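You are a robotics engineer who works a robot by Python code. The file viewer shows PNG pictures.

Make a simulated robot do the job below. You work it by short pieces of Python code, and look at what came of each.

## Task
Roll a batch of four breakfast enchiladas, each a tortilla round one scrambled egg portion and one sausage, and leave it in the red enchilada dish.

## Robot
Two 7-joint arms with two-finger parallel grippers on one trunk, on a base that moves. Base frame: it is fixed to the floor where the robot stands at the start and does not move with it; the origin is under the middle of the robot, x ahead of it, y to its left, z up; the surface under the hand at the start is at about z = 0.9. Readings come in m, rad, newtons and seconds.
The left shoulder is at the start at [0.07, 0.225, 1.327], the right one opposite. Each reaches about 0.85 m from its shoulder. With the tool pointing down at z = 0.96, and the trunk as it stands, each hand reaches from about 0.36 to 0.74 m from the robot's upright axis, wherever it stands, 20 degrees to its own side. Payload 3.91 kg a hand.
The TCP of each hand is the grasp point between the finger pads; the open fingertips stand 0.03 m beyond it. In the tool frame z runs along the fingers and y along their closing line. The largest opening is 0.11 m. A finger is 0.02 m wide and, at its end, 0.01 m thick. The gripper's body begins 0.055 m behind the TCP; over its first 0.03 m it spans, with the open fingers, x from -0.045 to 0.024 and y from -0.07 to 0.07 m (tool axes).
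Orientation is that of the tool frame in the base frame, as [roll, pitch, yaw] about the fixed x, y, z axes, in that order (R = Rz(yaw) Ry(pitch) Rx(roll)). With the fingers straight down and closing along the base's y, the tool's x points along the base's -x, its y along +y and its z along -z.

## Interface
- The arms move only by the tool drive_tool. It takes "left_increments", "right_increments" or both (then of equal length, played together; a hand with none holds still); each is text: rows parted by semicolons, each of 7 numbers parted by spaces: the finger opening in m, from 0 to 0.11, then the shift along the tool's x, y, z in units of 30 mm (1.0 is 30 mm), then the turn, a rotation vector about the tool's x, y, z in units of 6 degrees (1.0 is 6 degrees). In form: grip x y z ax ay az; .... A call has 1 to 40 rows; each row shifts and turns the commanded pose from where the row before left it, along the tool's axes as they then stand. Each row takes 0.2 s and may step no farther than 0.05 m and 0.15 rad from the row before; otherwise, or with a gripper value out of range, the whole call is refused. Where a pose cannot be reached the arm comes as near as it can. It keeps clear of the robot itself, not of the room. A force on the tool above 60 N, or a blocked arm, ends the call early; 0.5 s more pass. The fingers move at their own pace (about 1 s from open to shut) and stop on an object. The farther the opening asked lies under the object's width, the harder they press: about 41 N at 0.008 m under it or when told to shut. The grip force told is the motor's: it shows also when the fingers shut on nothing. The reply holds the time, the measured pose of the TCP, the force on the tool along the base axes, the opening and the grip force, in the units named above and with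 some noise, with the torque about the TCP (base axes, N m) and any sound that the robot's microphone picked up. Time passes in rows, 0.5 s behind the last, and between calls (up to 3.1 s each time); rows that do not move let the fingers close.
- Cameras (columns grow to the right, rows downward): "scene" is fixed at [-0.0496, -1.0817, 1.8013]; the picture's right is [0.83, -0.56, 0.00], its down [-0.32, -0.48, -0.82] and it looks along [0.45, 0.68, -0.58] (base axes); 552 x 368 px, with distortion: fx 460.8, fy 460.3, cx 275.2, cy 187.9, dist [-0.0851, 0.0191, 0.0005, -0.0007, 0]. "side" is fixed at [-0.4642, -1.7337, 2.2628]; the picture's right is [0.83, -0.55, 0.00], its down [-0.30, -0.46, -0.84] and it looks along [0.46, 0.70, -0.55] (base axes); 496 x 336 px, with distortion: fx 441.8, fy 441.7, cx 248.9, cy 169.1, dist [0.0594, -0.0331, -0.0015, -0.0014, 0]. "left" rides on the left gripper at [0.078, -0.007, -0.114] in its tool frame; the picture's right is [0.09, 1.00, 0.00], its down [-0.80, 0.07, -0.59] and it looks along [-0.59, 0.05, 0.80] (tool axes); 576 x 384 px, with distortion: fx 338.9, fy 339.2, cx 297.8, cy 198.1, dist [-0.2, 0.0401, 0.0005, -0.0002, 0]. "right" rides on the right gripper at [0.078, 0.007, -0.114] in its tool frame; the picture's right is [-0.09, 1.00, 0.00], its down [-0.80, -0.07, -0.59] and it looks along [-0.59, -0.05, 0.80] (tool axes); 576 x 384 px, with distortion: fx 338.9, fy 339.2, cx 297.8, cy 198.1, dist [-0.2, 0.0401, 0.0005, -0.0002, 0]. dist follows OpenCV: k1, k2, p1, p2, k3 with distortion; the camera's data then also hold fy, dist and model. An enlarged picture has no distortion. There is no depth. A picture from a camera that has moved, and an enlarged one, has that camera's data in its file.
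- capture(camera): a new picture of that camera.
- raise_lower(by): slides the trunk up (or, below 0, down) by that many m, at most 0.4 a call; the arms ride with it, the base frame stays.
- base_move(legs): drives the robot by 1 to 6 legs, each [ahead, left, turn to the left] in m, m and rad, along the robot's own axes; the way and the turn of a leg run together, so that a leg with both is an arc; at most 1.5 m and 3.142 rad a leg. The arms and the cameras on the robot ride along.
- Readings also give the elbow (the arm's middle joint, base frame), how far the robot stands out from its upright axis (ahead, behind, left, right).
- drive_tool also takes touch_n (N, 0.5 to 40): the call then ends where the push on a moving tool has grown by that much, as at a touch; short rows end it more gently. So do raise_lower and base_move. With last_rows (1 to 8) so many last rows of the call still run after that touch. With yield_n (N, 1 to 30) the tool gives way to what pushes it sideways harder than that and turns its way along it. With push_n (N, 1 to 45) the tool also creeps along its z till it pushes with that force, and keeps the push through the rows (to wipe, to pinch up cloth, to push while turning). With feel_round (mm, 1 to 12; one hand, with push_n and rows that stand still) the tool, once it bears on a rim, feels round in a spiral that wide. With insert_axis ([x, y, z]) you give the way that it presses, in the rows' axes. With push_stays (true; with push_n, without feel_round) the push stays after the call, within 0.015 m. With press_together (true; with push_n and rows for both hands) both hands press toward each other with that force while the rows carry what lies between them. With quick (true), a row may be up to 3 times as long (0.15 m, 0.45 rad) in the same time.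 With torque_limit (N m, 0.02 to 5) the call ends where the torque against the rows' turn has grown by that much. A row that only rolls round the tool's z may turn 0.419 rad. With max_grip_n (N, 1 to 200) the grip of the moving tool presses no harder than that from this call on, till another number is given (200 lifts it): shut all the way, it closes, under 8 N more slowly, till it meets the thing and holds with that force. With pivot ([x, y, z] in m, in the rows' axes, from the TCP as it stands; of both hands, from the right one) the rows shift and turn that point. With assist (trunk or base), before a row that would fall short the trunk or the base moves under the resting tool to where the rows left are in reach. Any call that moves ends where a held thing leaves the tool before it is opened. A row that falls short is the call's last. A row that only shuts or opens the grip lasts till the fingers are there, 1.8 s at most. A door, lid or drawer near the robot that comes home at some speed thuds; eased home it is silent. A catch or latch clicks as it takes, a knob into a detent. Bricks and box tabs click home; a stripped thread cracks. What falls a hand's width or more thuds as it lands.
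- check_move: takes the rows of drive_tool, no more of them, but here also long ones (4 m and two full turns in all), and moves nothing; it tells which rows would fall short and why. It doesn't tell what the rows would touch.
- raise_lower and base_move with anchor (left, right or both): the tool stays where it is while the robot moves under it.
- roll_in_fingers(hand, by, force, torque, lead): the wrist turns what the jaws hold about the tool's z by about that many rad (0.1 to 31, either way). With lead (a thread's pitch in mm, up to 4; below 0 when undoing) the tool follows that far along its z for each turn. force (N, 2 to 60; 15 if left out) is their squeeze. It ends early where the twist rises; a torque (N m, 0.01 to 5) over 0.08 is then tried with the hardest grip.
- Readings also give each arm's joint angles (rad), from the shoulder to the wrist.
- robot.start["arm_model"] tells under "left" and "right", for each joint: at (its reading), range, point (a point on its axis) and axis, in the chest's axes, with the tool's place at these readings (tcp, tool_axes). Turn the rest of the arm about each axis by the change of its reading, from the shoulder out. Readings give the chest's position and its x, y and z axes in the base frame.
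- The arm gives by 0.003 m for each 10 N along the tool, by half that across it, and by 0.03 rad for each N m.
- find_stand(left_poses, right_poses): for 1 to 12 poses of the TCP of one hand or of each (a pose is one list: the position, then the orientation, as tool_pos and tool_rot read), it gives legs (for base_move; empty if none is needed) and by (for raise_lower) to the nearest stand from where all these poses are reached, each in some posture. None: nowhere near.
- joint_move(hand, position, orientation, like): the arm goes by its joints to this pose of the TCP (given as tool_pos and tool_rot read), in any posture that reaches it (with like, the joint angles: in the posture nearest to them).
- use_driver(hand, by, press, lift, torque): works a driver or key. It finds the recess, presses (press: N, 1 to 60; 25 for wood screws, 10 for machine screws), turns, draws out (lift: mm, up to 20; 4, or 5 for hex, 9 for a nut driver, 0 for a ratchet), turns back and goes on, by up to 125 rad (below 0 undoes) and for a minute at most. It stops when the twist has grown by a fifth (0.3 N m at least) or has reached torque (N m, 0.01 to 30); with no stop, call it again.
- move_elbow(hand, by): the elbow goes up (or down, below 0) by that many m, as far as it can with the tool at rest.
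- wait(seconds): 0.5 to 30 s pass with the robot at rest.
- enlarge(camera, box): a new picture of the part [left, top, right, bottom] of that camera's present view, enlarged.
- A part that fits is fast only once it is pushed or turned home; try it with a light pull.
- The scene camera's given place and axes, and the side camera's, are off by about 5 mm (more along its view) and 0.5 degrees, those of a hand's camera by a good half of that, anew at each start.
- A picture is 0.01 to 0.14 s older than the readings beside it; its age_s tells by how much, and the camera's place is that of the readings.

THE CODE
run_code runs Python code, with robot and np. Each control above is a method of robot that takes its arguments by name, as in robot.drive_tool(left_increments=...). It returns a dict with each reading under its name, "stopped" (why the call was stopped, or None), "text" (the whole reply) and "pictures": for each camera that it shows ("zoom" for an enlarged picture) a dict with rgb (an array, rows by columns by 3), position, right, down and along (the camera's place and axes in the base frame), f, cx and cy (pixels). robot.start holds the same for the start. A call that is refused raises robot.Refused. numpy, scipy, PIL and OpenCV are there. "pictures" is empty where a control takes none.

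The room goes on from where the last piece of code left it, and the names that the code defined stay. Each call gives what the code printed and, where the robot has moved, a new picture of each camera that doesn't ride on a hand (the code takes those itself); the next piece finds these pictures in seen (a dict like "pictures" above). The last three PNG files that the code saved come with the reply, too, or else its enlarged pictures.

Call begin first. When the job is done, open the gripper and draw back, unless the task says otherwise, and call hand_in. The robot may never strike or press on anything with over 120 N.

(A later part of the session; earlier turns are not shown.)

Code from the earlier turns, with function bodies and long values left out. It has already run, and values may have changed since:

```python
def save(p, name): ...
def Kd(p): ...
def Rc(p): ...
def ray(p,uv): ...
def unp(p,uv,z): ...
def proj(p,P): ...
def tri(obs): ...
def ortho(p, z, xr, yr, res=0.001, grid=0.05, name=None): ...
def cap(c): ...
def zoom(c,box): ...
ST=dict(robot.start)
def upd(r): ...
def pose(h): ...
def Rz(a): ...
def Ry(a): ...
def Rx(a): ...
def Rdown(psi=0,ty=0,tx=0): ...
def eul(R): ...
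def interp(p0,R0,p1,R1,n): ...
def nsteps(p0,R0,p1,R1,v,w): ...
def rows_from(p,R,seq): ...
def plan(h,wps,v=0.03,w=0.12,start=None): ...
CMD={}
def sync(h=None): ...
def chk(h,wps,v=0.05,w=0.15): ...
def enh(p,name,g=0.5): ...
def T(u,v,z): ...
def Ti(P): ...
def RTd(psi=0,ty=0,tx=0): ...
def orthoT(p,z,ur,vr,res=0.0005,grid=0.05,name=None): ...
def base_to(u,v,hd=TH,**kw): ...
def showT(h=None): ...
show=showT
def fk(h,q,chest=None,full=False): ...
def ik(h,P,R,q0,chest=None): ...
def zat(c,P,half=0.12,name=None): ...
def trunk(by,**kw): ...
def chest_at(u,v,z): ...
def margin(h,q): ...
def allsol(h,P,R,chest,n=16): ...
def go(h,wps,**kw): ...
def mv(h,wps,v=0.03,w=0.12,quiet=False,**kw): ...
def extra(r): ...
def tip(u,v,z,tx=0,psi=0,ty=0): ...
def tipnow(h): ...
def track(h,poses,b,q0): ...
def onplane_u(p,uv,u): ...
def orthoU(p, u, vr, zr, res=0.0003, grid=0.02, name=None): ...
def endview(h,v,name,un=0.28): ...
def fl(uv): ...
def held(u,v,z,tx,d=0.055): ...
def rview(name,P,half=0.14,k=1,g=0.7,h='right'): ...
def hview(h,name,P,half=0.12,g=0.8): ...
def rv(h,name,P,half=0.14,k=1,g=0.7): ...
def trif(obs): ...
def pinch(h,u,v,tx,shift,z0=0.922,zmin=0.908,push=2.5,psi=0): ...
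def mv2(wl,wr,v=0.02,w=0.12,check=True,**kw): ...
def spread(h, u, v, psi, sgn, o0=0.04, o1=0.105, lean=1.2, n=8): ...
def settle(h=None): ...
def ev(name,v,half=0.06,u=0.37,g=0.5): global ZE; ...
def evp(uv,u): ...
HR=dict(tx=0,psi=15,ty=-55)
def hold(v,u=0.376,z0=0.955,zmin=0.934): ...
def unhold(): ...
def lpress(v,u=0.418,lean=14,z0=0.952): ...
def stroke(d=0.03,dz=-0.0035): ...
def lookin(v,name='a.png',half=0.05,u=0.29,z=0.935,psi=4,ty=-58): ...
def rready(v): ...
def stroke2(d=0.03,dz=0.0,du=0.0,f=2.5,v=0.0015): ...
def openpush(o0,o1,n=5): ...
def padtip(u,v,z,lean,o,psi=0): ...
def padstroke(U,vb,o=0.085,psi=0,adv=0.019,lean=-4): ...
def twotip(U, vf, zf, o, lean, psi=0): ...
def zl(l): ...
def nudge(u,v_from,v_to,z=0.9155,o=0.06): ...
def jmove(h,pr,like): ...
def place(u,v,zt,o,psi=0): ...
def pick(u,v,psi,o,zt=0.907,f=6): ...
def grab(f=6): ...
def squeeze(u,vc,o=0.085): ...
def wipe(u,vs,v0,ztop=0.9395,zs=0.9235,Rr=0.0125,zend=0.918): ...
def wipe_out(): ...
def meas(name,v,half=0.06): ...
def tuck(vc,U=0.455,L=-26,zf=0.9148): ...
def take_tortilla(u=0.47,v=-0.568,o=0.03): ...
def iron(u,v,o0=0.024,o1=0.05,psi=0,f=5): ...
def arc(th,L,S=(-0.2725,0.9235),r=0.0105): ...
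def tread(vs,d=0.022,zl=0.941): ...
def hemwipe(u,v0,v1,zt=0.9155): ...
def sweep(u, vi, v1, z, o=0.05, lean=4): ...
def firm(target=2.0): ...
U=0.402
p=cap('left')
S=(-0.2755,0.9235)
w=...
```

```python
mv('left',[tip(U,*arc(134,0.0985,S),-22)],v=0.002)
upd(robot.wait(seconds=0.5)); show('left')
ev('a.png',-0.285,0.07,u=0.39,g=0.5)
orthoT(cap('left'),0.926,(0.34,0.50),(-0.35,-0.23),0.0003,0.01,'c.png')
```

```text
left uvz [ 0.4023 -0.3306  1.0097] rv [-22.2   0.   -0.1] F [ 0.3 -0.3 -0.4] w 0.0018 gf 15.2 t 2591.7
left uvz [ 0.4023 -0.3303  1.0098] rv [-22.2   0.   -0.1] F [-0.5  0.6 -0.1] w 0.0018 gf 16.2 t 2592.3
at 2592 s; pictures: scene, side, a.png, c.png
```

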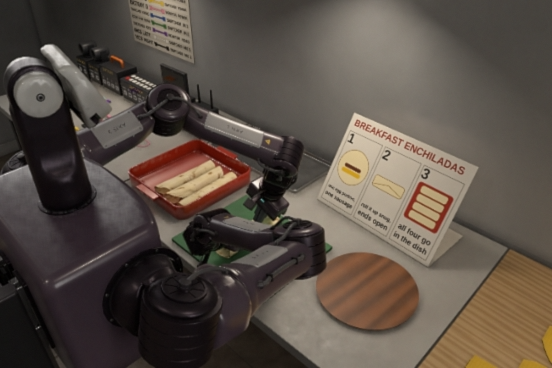

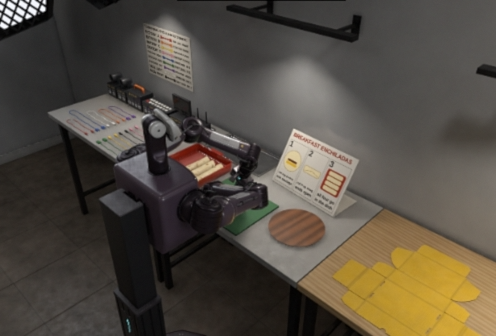

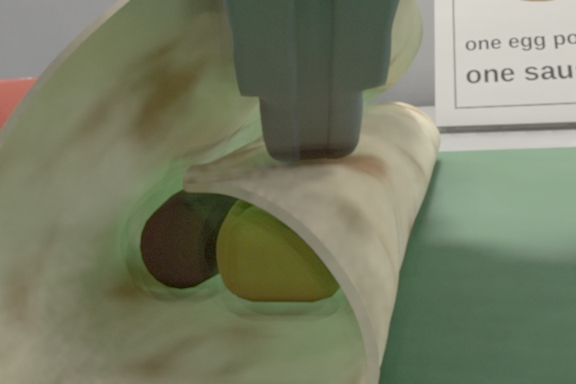

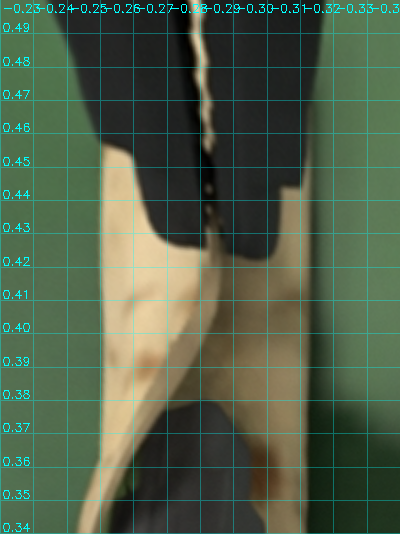

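```python
mv('left',[tip(U,*arc(139,0.101,S),-22)],v=0.002)
ev('a.png',-0.285,0.07,u=0.39,g=0.5)
t=tipnow('right')
mv('right',[tip(t[0]-0.004,t[1]-0.003,t[2]+0.004,**HR),tip(0.325,t[1]-0.02,0.96,**HR)],v=0.008,quiet=True)
mv('left',[tip(U,*arc(155,0.1005,S),-23),tip(U,*arc(171,0.1,S),-23)],v=0.004)
go('right',[tip(0.27,-0.31,0.975,0,6,-58)],v=0.02,quiet=True)
lookin(-0.293,'b.png',0.06,u=0.262,psi=2)
orthoT(cap('left'),0.926,(0.32,0.50),(-0.37,-0.23),0.0003,0.01,'c.png'); print(tipnow('left'))
```

```text
left uvz [ 0.4028 -0.3368  1.0071] rv [-22.2   0.   -0.1] F [ 0.4 -0.4 -0.2] w 0.0018 gf 15.9 t 2593.5
left uvz [ 0.4017 -0.354   0.97  ] rv [-23.1  -0.2   0. ] F [-0.2  0.9 -0.9] w 0.0018 gf 15.7 t 2598.8
cam [ 0.1   -0.295  0.945]
[ 0.4018 -0.3412  0.9434]
at 2602 s; pictures: scene, side, a.png, b.png, c.png
```

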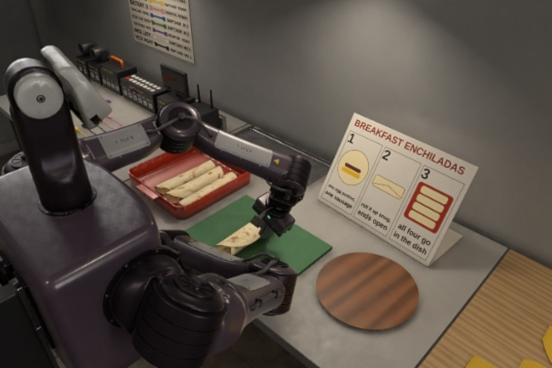

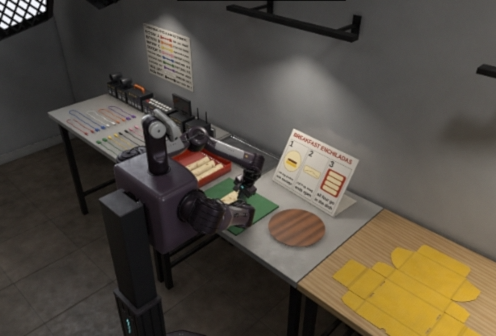

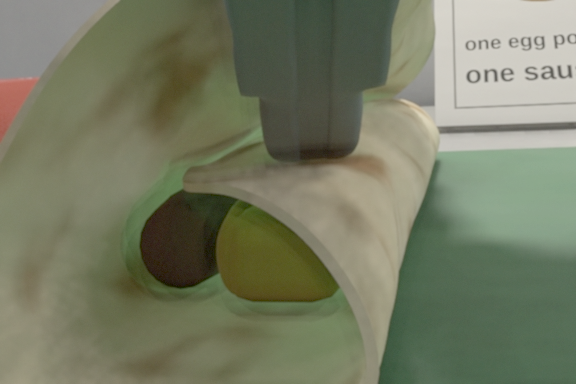

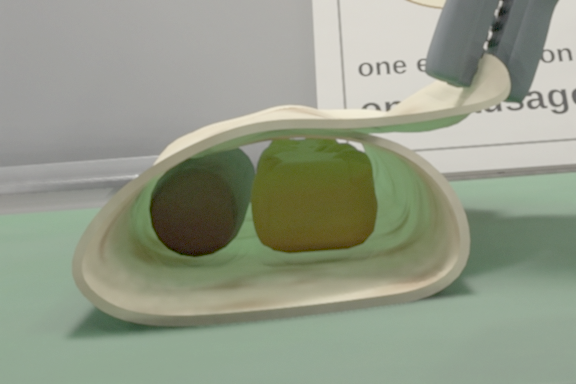

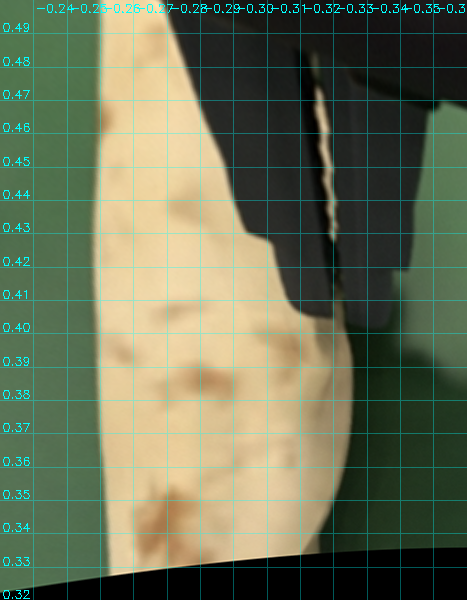

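```python
print(evp((195,208),0.346),evp((315,195),0.33))
go('right',[tip(0.262,-0.29,0.965,0,4,-58)],v=0.02,quiet=True)
rready(-0.264)
tread(-0.276)
ev('a.png',-0.31,0.07,g=0.45)
t=tipnow('right')
mv('right',[tip(t[0]-0.002,t[1],t[2]+0.012,**HR)],v=0.01,quiet=True)
tread(-0.288,zl=0.937)
unhold()
go('right',[tip(0.27,-0.33,0.975,0,6,-58)],v=0.02,quiet=True)
lookin(-0.33,'b.png',0.07,u=0.262,psi=4)
orthoT(cap('left'),0.926,(0.32,0.50),(-0.41,-0.27),0.0003,0.01,'c.png')
```

```text
[ 0.346  -0.2752  0.9252] [ 0.33   -0.2987  0.9272]
offset right [0.0002 0.0015 0.0015]
  >> stopped in row 7 (right hand): the force on the tool changed by as much as was asked; the commanded pose now lies on the row's line, as far along as the tool got
right uvz [ 0.3613 -0.2766  0.9614] rv [ -7.3 -55.5 -14.2] F [0.9 0.5 2. ] w 0.0 gf 32.0 t 2609.8
hold tip [ 0.3852 -0.2701  0.9445]
offset left [-0.0002  0.0004 -0.0012]
offset right [-0.001  -0.0012  0.0007]
left uvz [ 0.4029 -0.3755  0.9685] rv [-23.2  -0.1  -0.1] F [ 0.4 -0.2  0.8] w 0.0018 gf 16.0 t 2613.1
right uvz [ 0.3614 -0.2986  0.9607] rv [ -7.4 -55.5 -14.2] F [-0.4  1.9  2.4] w 0.0 gf 31.6 t 2613.1
[ 0.3854 -0.292   0.9438] [ 0.403  -0.3636  0.9409]
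offset right [-0.0001 -0.     -0.0008]
  >> stopped in row 7 (right hand): the force on the tool changed by as much as was asked; the commanded pose now lies on the row's line, as far along as the tool got
right uvz [ 0.3636 -0.2878  0.9596] rv [ -7.2 -55.5 -14.2] F [ 0.1 -0.   2.3] w 0.0 gf 31.6 t 2619.0
hold tip [ 0.3876 -0.2813  0.9427]
offset left [ 0.0013 -0.0009 -0.0002]
offset right [ 0.0013 -0.0003  0.0007]
left uvz [ 0.4034 -0.3978  0.9654] rv [-23.1  -0.1  -0. ] F [ 0.3  0.1 -0.4] w 0.0018 gf 16.1 t 2622.4
right uvz [ 0.3633 -0.3083  0.9601] rv [ -7.3 -55.6 -14.3] F [0.1 0.8 4.2] w 0.0 gf 31.9 t 2622.4
[ 0.3873 -0.3017  0.9433] [ 0.4035 -0.386   0.9378]
cam [ 0.1   -0.337  0.94 ]
at 2627 s; pictures: scene, side, a.png, b.png, c.png
```

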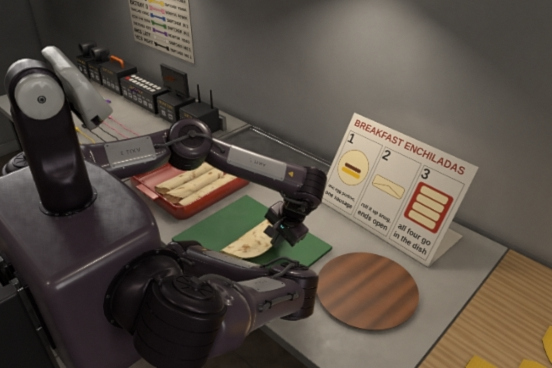

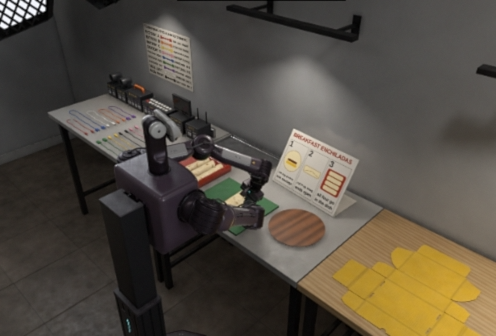

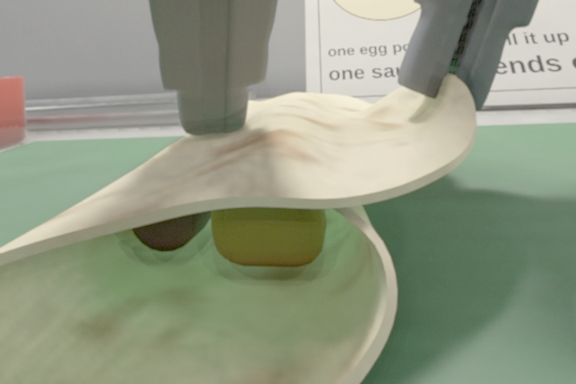

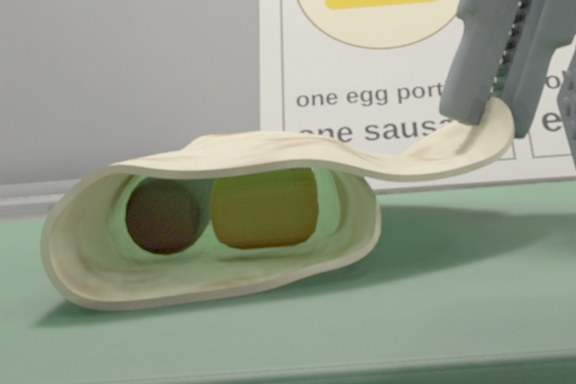

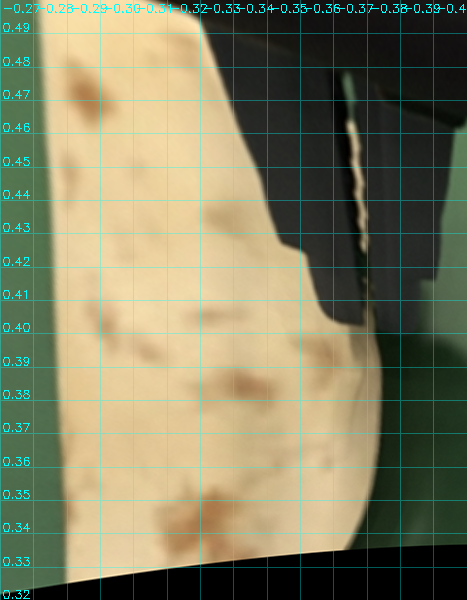

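```python
settle('left')
mv('left',[tip(U,-0.385,0.928,-23),tip(U,-0.382,0.921,-20)],v=0.003,touch_n=3)
mv('left',[(None,None,0.014,1),(None,None,0.014,2),tip(U,-0.395,0.955,-20)],v=0.008,max_grip_n=200)
go('left',[tip(0.39,-0.34,1.03,0)+(0.11,),(None,None,0.11,1)],v=0.03,quiet=True)
ev('a.png',-0.335,0.07,g=0.45)
orthoT(cap('left'),0.924,(0.30,0.54),(-0.42,-0.26),res=0.0004,grid=0.01,name='c.png')
zat('scene',T(0.41,-0.34,0.93),0.13,'b.png')
```

```text
offset left [ 0.0007 -0.0003  0.0005]
left uvz [ 0.4003 -0.3918  0.95  ] rv [-20.1  -0.5   0. ] F [ 0.3 -0.1  1.1] w 0.0018 gf 15.0 t 2629.3
left uvz [ 0.3999 -0.4059  0.9845] rv [-20.1  -0.4  -0.1] F [ 0.5 -0.4 -0.8] w 0.0138 gf 0.1 t 2632.0
at 2634 s; pictures: scene, side, a.png, c.png, b.png
```

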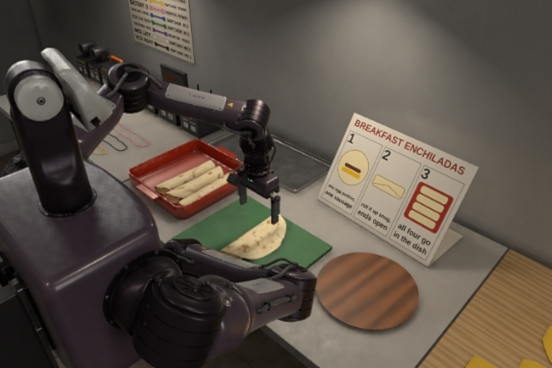

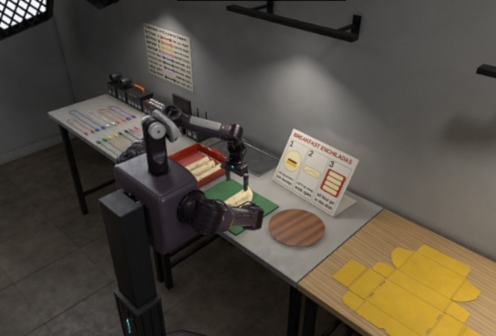

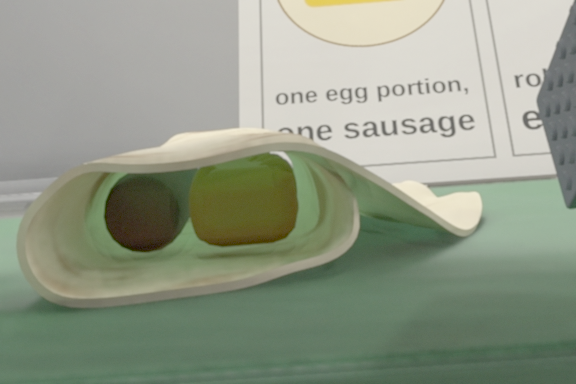

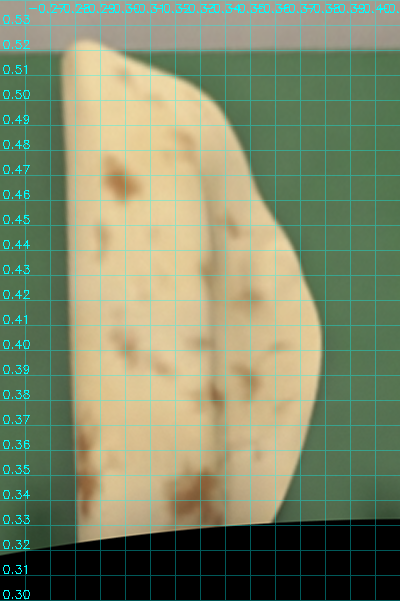

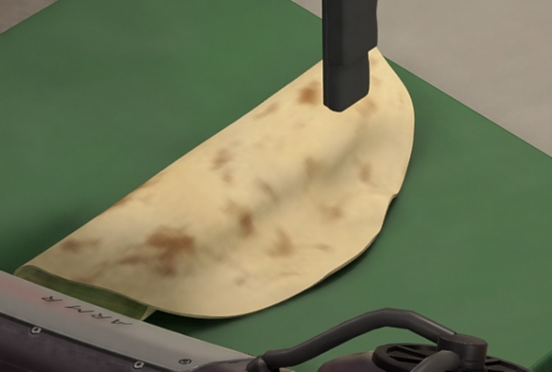

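```python
U=0.408; V=-0.3205; PS=2
go('left',[tip(U,V,0.97,3.5,PS)+(0.074,),(None,None,0.074,2),tip(U,V,0.95,3.5,PS)],v=0.02,quiet=True,max_grip_n=200)
settle('left')
mv('left',[tip(U,V,0.938,3.5,PS)],v=0.005,touch_n=3,quiet=True)
mv('left',[tip(U,V,0.9185,3.5,PS)],v=0.003,touch_n=3)
print(tipnow('left'))
mv('left',[(None,None,0.02,1),(None,None,0.02,3)],max_grip_n=8)
ev('a.png',-0.33,0.08,g=0.45)
mv('left',[tip(U,V,0.962,3.5,PS)],v=0.005)
ZE=hview('right','b.png',T(0.37,-0.33,0.948),0.08,0.45)
```

```text
offset left [-0.0004 -0.0001  0.0009]
left uvz [ 0.4075 -0.3181  0.9481] rv [ 3.5 -0.2 -1.9] F [ 0.4  0.6 -0.6] w 0.0741 gf 0.0 t 2639.8
[ 0.4076 -0.3199  0.9182]
left uvz [ 0.4074 -0.3186  0.9486] rv [ 3.5 -0.2 -1.9] F [ 0.5  0.3 -0.1] w 0.0511 gf 10.2 t 2643.0
left uvz [ 0.4077 -0.3187  0.9918] rv [ 3.5 -0.2 -1.9] F [ 0.1 -0.3 -2. ] w 0.0511 gf 10.2 t 2645.1
at 2645 s; pictures: scene, side, a.png, b.png
```

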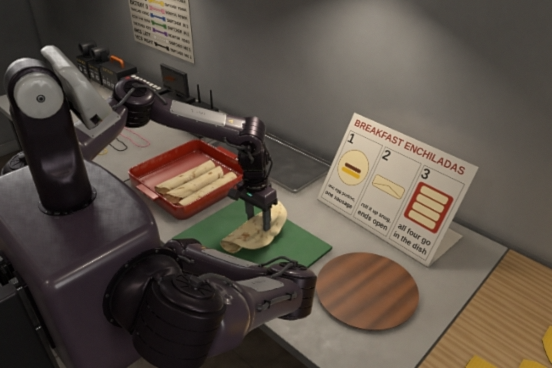

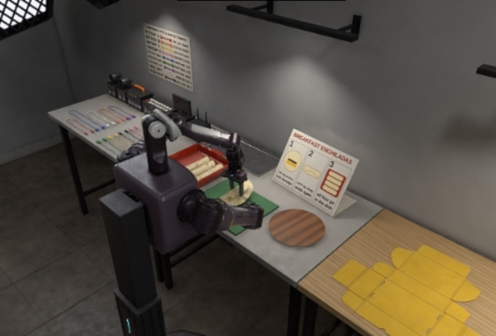

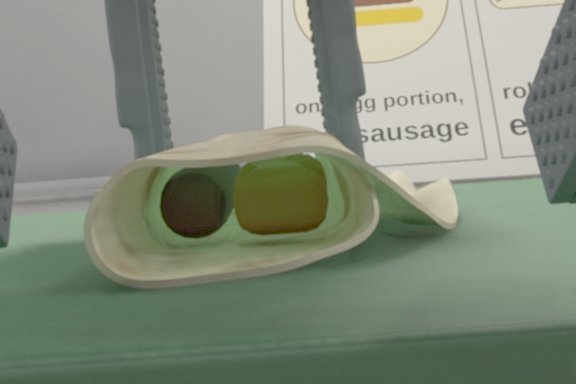

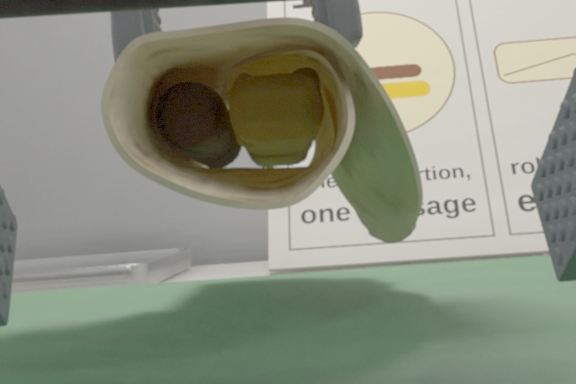

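```python
go('left',[tip(0.41,-0.32,0.972,0,0)],v=0.01,w=0.05,quiet=True)
r=upd(robot.base_move(legs=[[0.003,-0.068,0]],anchor='left')); extra(r)
upd(robot.wait(seconds=0.5)); sync()
print(Ti(list(ST['robot x, y, heading'][:2])+[0]))
lookin(-0.35,'a.png',0.08,u=0.262,psi=6)
go('left',[tip(0.41,-0.29,0.975,-36,0)],v=0.008,w=0.05)
settle('left')
mv('left',[tip(0.41,-0.29,0.962,-36,0),tip(0.41,-0.304,0.949,-36,0)],v=0.003,touch_n=4)
ZE=hview('right','a.png',T(0.37,-0.32,0.935),0.08,0.45)
mv('left',[tip(0.41,-0.318,0.941,-36,0),tip(0.41,-0.332,0.936,-34,0)],v=0.003,touch_n=4)
ZE=hview('right','b.png',T(0.37,-0.33,0.935),0.08,0.45)
zat('scene',T(0.41,-0.33,0.94),0.14,'c.png')
```

```text
[-0.16401151 -0.5412272   0.        ]
cam [ 0.101 -0.365  0.945]
left uvz [ 0.412  -0.309   0.9995] rv [-36.1  -0.3   0.4] F [-0.5 -0.1 -1.4] w 0.0509 gf 9.8 t 2654.5
offset left [ 0.0017 -0.0012  0.    ]
left uvz [ 0.4098 -0.3198  0.974 ] rv [-36.1  -0.2   0.3] F [-0.6  1.  -1.7] w 0.0507 gf 10.3 t 2658.0
left uvz [ 0.4084 -0.3483  0.9615] rv [-34.1  -0.2   0.1] F [-0.4  0.5 -1.1] w 0.0507 gf 9.5 t 2660.8
at 2661 s; pictures: scene, side, a.png, b.png, c.png
```

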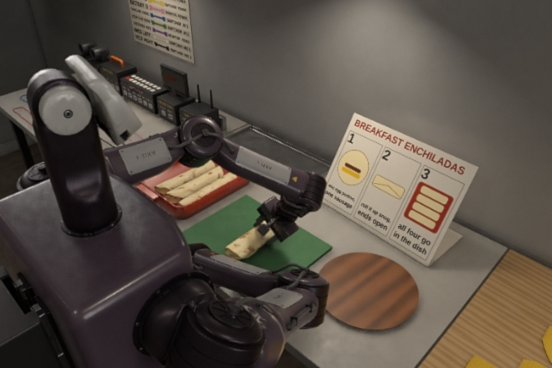

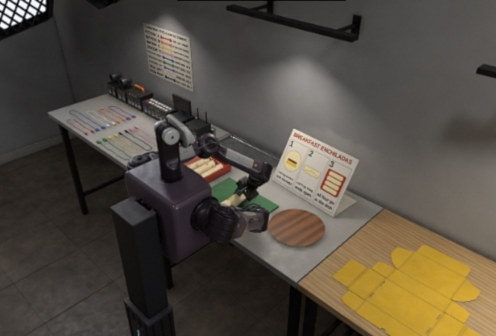

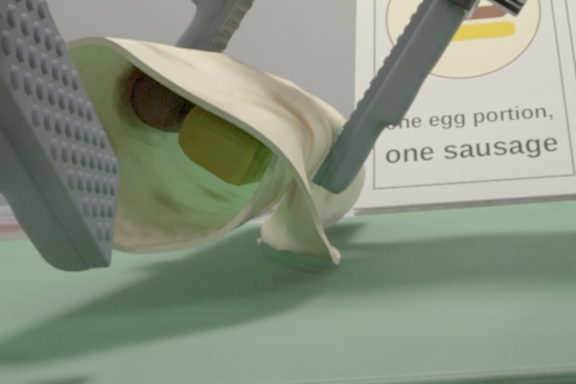

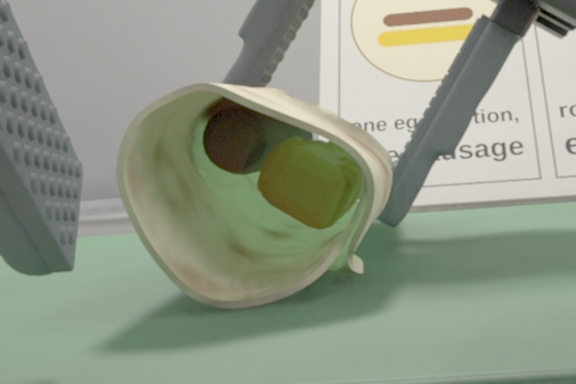

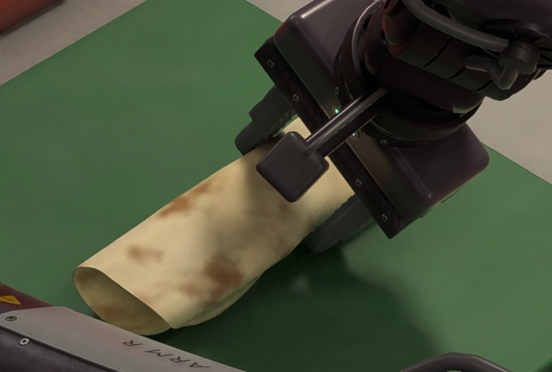

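```python
mv('left',[tip(0.41,-0.346,0.932,-29,0),tip(0.41,-0.360,0.9265,-19,0),tip(0.41,-0.371,0.922,-9,0),tip(0.41,-0.379,0.9198,1,0)],v=0.003,w=0.04,touch_n=7)
print(tipnow('left'))
lookin(-0.376,'a.png',0.06,u=0.262,psi=2)
mv('left',[(None,None,0.072,1),(None,None,0.072,3)],max_grip_n=200)
ZE=hview('right','b.png',T(0.37,-0.378,0.93),0.06,0.45)
zat('scene',T(0.41,-0.375,0.94),0.14,'c.png')
```

```text
>> stopped in row 13 (left hand): the force on the tool changed by as much as was asked; the commanded pose now lies on the row's line, as far along as the tool got
left uvz [ 0.409  -0.3715  0.9547] rv [-15.7   0.    0.3] F [ 0.4 -0.8  2.1] w 0.051 gf 10.5 t 2663.9
[ 0.409  -0.3633  0.9258]
cam [ 0.099 -0.38   0.943]
left uvz [ 0.4083 -0.3717  0.9546] rv [-15.   -0.3   0.3] F [0.2 1.1 0.9] w 0.0719 gf 0.1 t 2667.0
at 2667 s; pictures: scene, side, a.png, b.png, c.png
```

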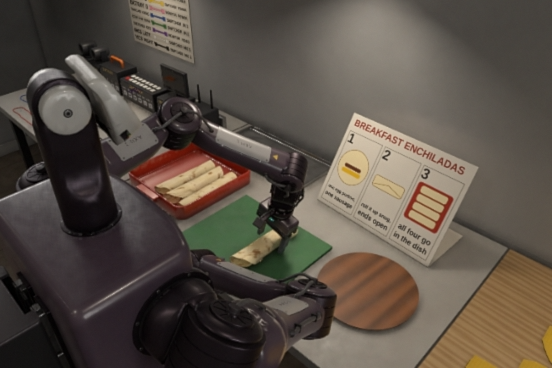

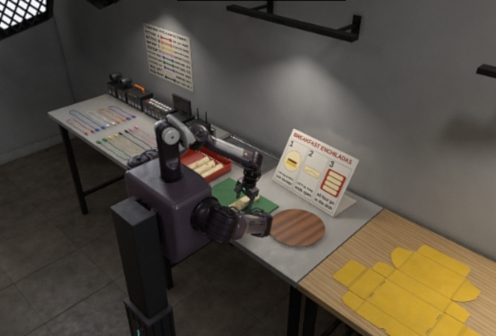

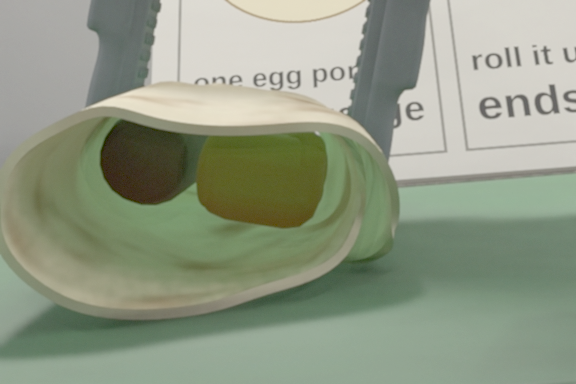

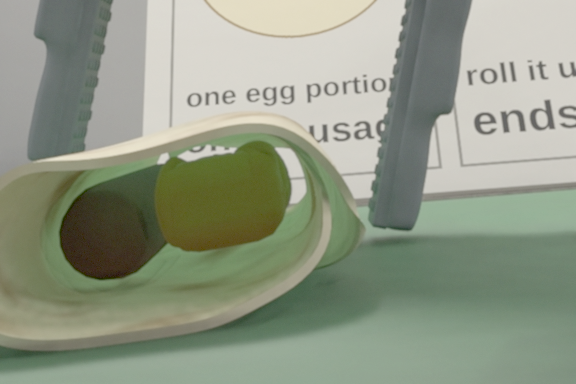

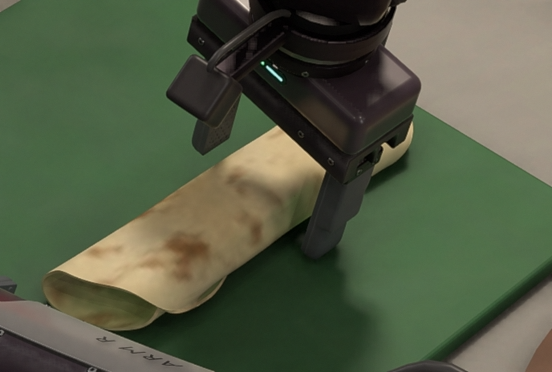

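```python
sync('left')
P,R=CMD['left']
mv('left',[(P-R[:,2]*0.045,R)],v=0.01,quiet=True)
go('left',[tip(0.40,-0.40,1.0,-25)+(0.11,),(None,None,0.11,1)],v=0.02,quiet=True)
hview('left','b.png',T(0.40,-0.37,0.925),0.10,0.7)
go('right',[tip(0.262,-0.39,0.96,0,10,-58),tip(0.275,-0.43,0.945,0,28,-58),tip(0.28,-0.43,0.934,0,28,-58)],v=0.02,quiet=True)
ZE=hview('right','a.png',T(0.39,-0.375,0.925),0.07,0.45)
zat('scene',T(0.41,-0.37,0.93),0.12,'c.png')
```

```text
at 2672 s; pictures: scene, side, b.png, a.png, c.png
```

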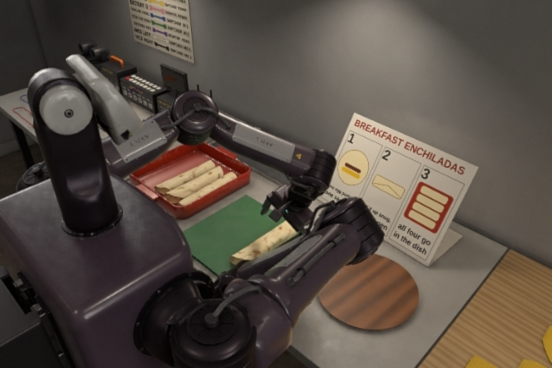

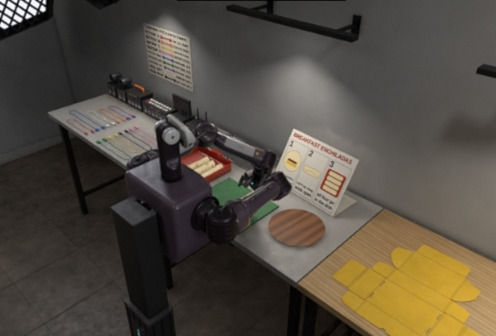

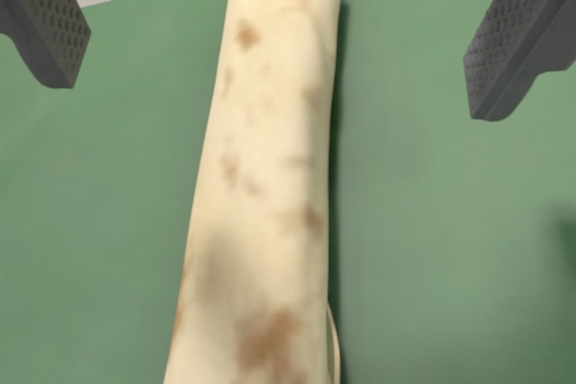

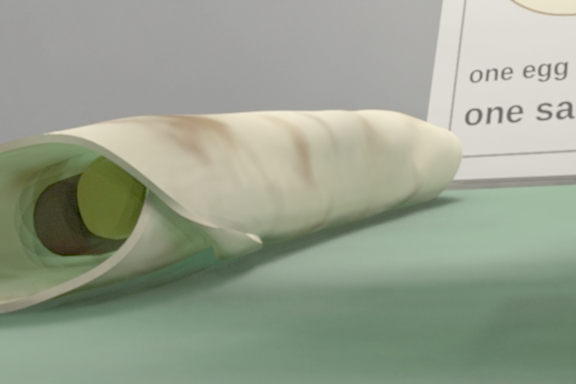

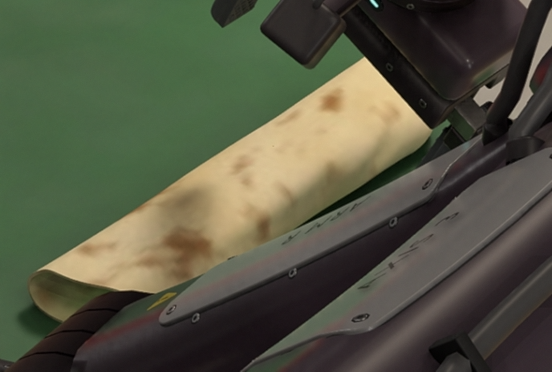

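```python
go('right',[tip(0.275,-0.43,0.945,0,28,-58),tip(0.262,-0.39,0.965,0,10,-58)],v=0.02,quiet=True)
lookin(-0.358,'a.png',0.06,u=0.262,psi=2)
go('left',[tip(0.40,-0.355,1.02,0)],v=0.02,quiet=True)
orthoT(cap('left'),0.926,(0.30,0.54),(-0.44,-0.28),res=0.0004,grid=0.01,name='c.png')
```

```text
cam [ 0.1   -0.362  0.942]
at 2676 s; pictures: scene, side, a.png, c.png
```

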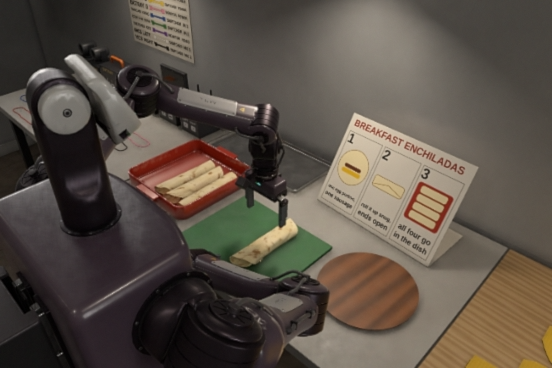

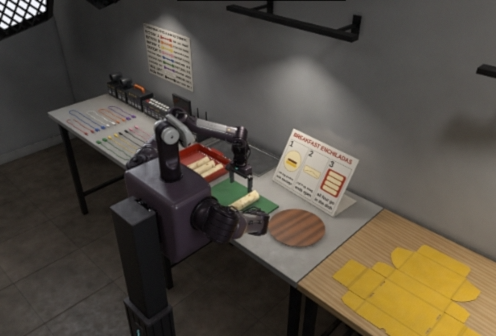

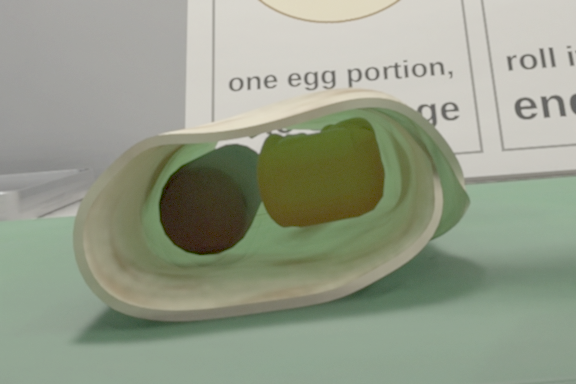

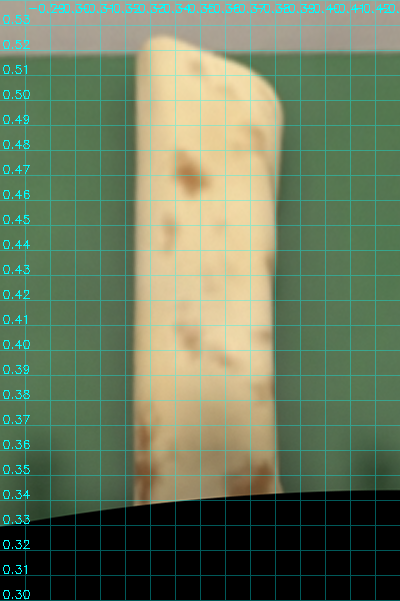

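```python
U=0.409; V=-0.3615
go('left',[tip(U,V,0.97,7,0)+(0.068,),(None,None,0.068,2),tip(U,V,0.95,7,0)],v=0.02,quiet=True,max_grip_n=200)
settle('left')
mv('left',[tip(U,V,0.938,7,0)],v=0.005,touch_n=3,quiet=True)
mv('left',[tip(U,V,0.9195,7,0)],v=0.003,touch_n=3)
print(tipnow('left'))
mv('left',[(None,None,0.02,1),(None,None,0.02,3)],max_grip_n=7)
ZE=hview('right','a.png',T(0.37,-0.362,0.93),0.06,0.45)
mv('left',[tip(U,V,0.96,7,0)],v=0.005)
ZE=hview('right','b.png',T(0.37,-0.362,0.945),0.08,0.45)
zat('scene',T(0.41,-0.36,0.95),0.14,'c.png')
```

```text
offset left [ 0.0008  0.0017 -0.0008]
left uvz [ 0.408  -0.3587  0.9502] rv [ 6.9  0.1 -0.5] F [ 0.5 -0.  -0.1] w 0.0677 gf 0.0 t 2681.8
[ 0.408  -0.3623  0.9204]
left uvz [ 0.4086 -0.3594  0.9495] rv [ 6.9  0.2 -0.2] F [-0.7  1.2  1.3] w 0.0512 gf 5.9 t 2684.4
left uvz [ 0.4079 -0.36    0.9907] rv [ 6.9  0.2 -0.2] F [-0.6  0.5 -1.8] w 0.0512 gf 5.7 t 2686.8
at 2687 s; pictures: scene, side, a.png, b.png, c.png
```

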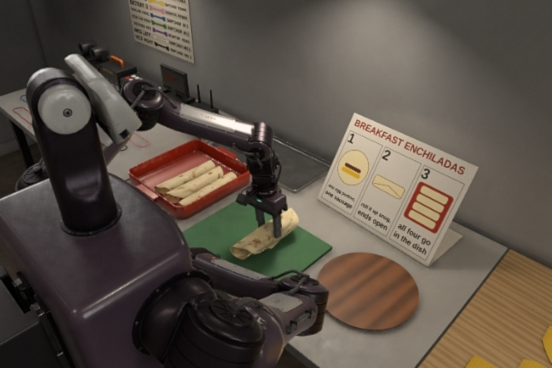

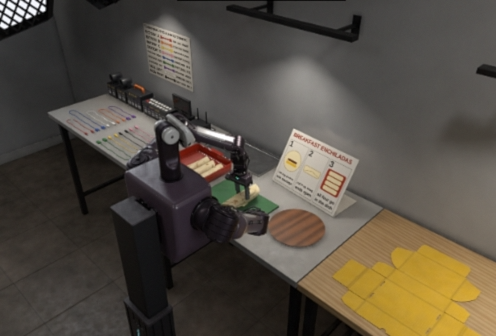

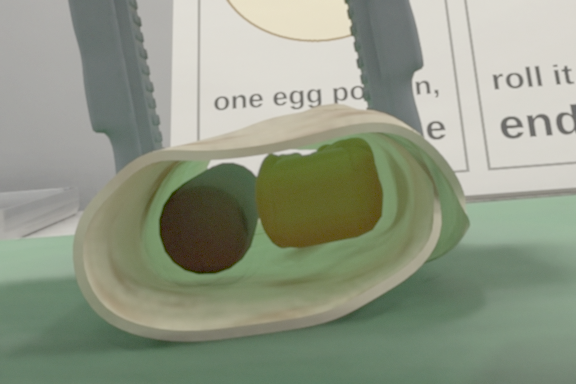

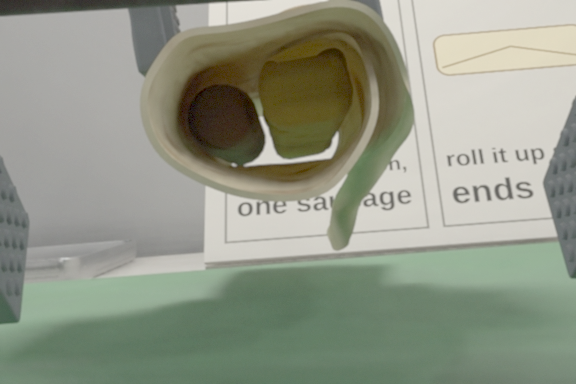

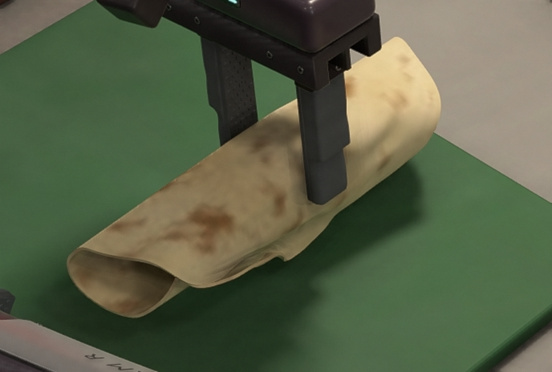

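```python
go('left',[tip(0.41,-0.3615,1.025,0,0)],v=0.012,w=0.05)
go('right',[tip(0.262,-0.44,0.985,0,10,-55),tip(0.32,-0.55,1.03,0,15,-50),tip(0.36,-0.66,1.05,0,15,-20),tip(0.36,-0.68,1.08,0,0,0)],v=0.04,w=0.15)
base_to(-0.13,-0.09)
go('left',[tip(0.45,0.06,1.025,0,0)],v=0.015,w=0.05)
z=cap('left'); orthoT(z,0.956,(0.30,0.62),(-0.12,0.26),res=0.0006,grid=0.02,name='a.png')
go('left',[tip(0.452,0.16,1.025,0,0)],v=0.015,w=0.05)
z=cap('left'); orthoT(z,0.925,(0.30,0.62),(-0.12,0.26),res=0.0006,grid=0.02,name='b.png')
```

```text
left uvz [ 0.4104 -0.3611  1.0565] rv [-0.   0.1 -0.1] F [-1.5  1.  -1.8] w 0.0511 gf 5.7 t 2689.0
right uvz [ 0.3594 -0.6822  1.1089] rv [-0.1 -0.1  0.1] F [0.4 0.3 0.5] w 0.0901 gf 0.0 t 2693.1
base [-0.1312 -0.084   0.    ] 11.86022635920804
left uvz [0.4508 0.0604 1.0554] rv [ 0.   0.1 -0.3] F [-0.7 -0.7 -1.3] w 0.0511 gf 5.0 t 2712.3
left uvz [0.4524 0.1608 1.0535] rv [0.  0.1 0.2] F [-0.7  0.  -1. ] w 0.0511 gf 5.3 t 2715.0
at 2715 s; pictures: scene, side, a.png, b.png
```

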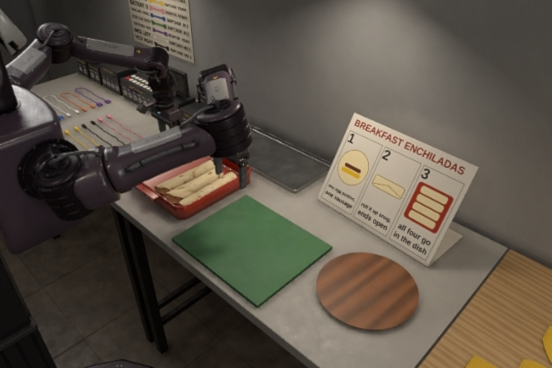

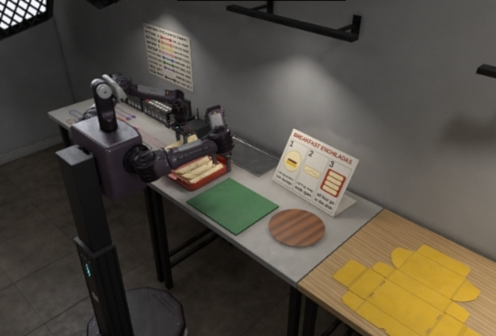

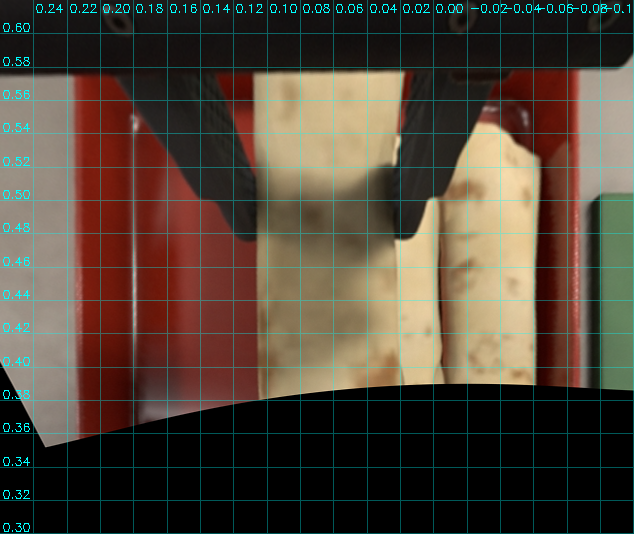

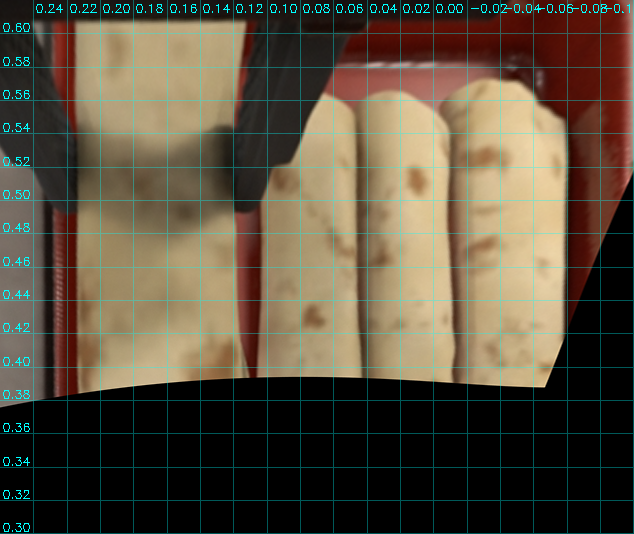

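```python
UU=0.455; L=-28
go('left',[tip(UU,0.163,0.995,L),tip(UU,0.165,0.965,L)],v=0.01,w=0.05,quiet=True)
w=[tip(UU,0.166,0.953,L),tip(UU,0.161,0.94,L),tip(UU,0.155,0.931,-23),tip(UU,0.150,0.924,-12),tip(UU,0.146,0.9188,-1),tip(UU,0.144,0.9158,6)]
chk('left',w); settle('left')
hview('left','c.png',T(0.44,0.15,0.93),0.10)
mv('left',w[:3],v=0.002,w=0.04,touch_n=5)
hview('left','a.png',T(0.44,0.14,0.93),0.10)
```

```text
every row is in reach
offset left [-0.0006  0.0008  0.0006]
left uvz [0.456  0.1444 0.9575] rv [-23.1  -0.2   0. ] F [-0.3 -0.4 -2.2] w 0.0511 gf 5.4 t 2724.0
at 2724 s; pictures: scene, side, c.png, a.png
```

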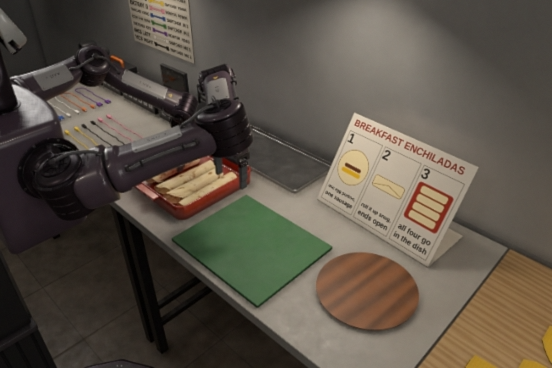

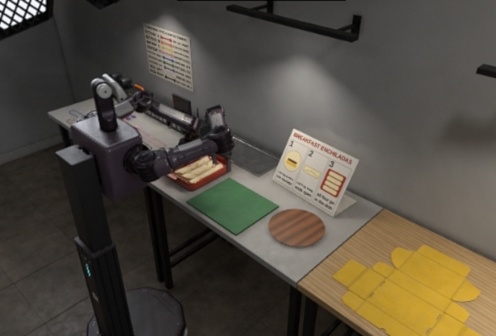

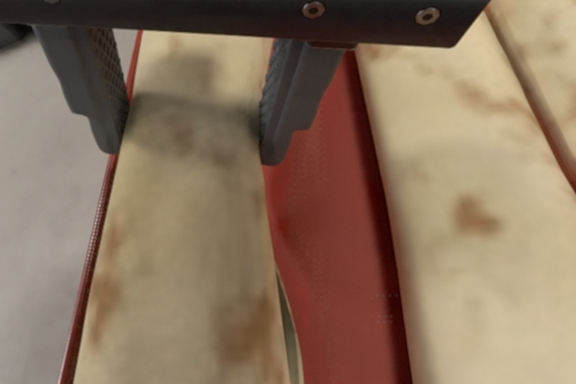

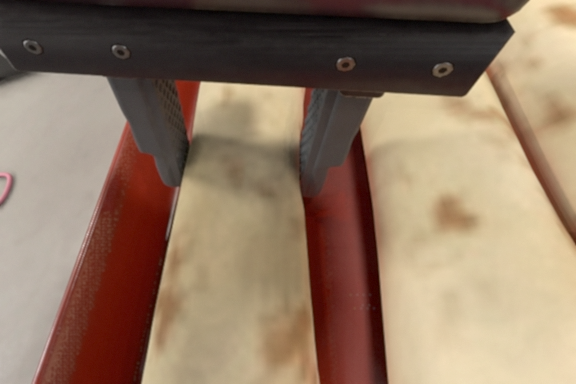

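```python
mv('left',w[3:],v=0.002,w=0.04,touch_n=7)
upd(robot.wait(seconds=0.8)); show('left'); print(tipnow('left'))
hview('left','a.png',T(0.44,0.135,0.93),0.09)
```

```text
left uvz [0.4549 0.1475 0.9449] rv [ 5.7 -0.   0.2] F [ 0.4 -0.3  0. ] w 0.0511 gf 5.4 t 2727.4
left uvz [0.4549 0.1474 0.9451] rv [ 5.6 -0.   0.2] F [-0.7 -0.3 -0.9] w 0.0511 gf 5.3 t 2728.2
[0.4549 0.1445 0.9152]
at 2728 s; pictures: scene, side, a.png
```

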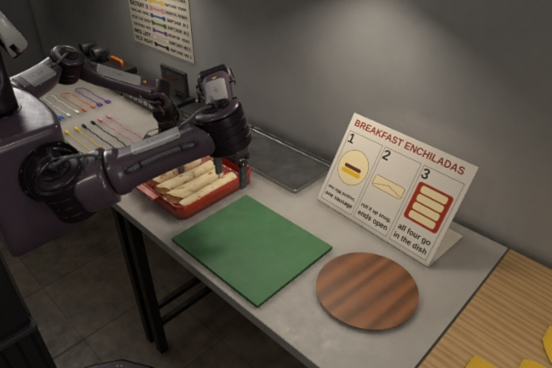

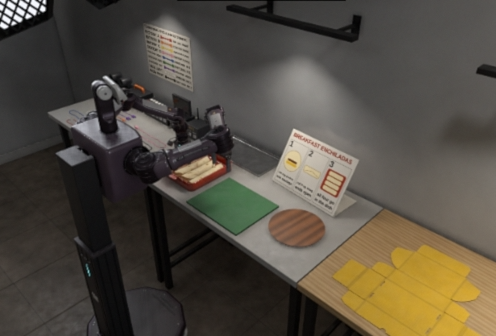

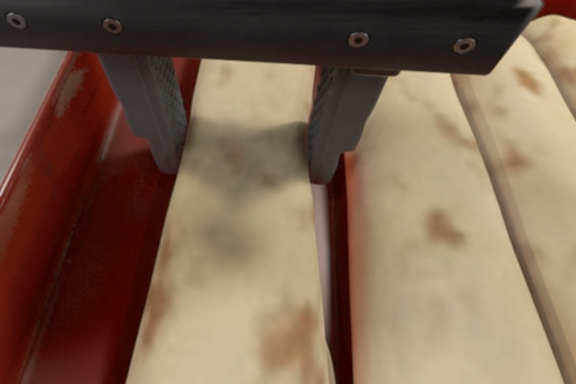

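```python
settle('left')
mv('left',[tip(0.455,0.1425,0.9128,6)],v=0.001,touch_n=3)
upd(robot.wait(seconds=0.6)); show('left'); print(tipnow('left'))
mv('left',[(None,None,0.058,1),(None,None,0.058,3)],max_grip_n=200)
mv('left',[tip(0.455,0.144,0.93,4),tip(0.455,0.145,0.97,0)],v=0.005)
go('left',[tip(0.40,0.07,1.10,0)+(0.11,),(None,None,0.11,1)],v=0.03,quiet=True)
z=cap('left'); orthoT(z,0.925,(0.30,0.62),(-0.12,0.24),res=0.0006,grid=0.02,name='a.png')
go('left',[tip(0.34,0.10,1.03,0)],v=0.03,quiet=True)
hview('left','b.png',T(0.38,0.09,0.92),0.12,0.6)
```

```text
offset left [-0.0002  0.0003 -0.0006]
left uvz [0.4555 0.1469 0.9432] rv [ 5.6 -0.   0.2] F [0.9 1.2 1.6] w 0.0511 gf 5.3 t 2729.7
left uvz [0.4554 0.1469 0.9431] rv [ 5.6 -0.   0.2] F [0.  0.6 1.7] w 0.0511 gf 5.7 t 2730.3
[0.4554 0.144  0.9132]
left uvz [0.4543 0.1465 0.9429] rv [5.6 0.1 0.2] F [ 0.  -0.8 -1. ] w 0.0584 gf 0.1 t 2731.4
left uvz [0.4557 0.1467 0.9994] rv [-0.  -0.2 -0. ] F [-0.   0.9 -0.1] w 0.0584 gf 0.0 t 2735.2
at 2738 s; pictures: scene, side, a.png, b.png
```

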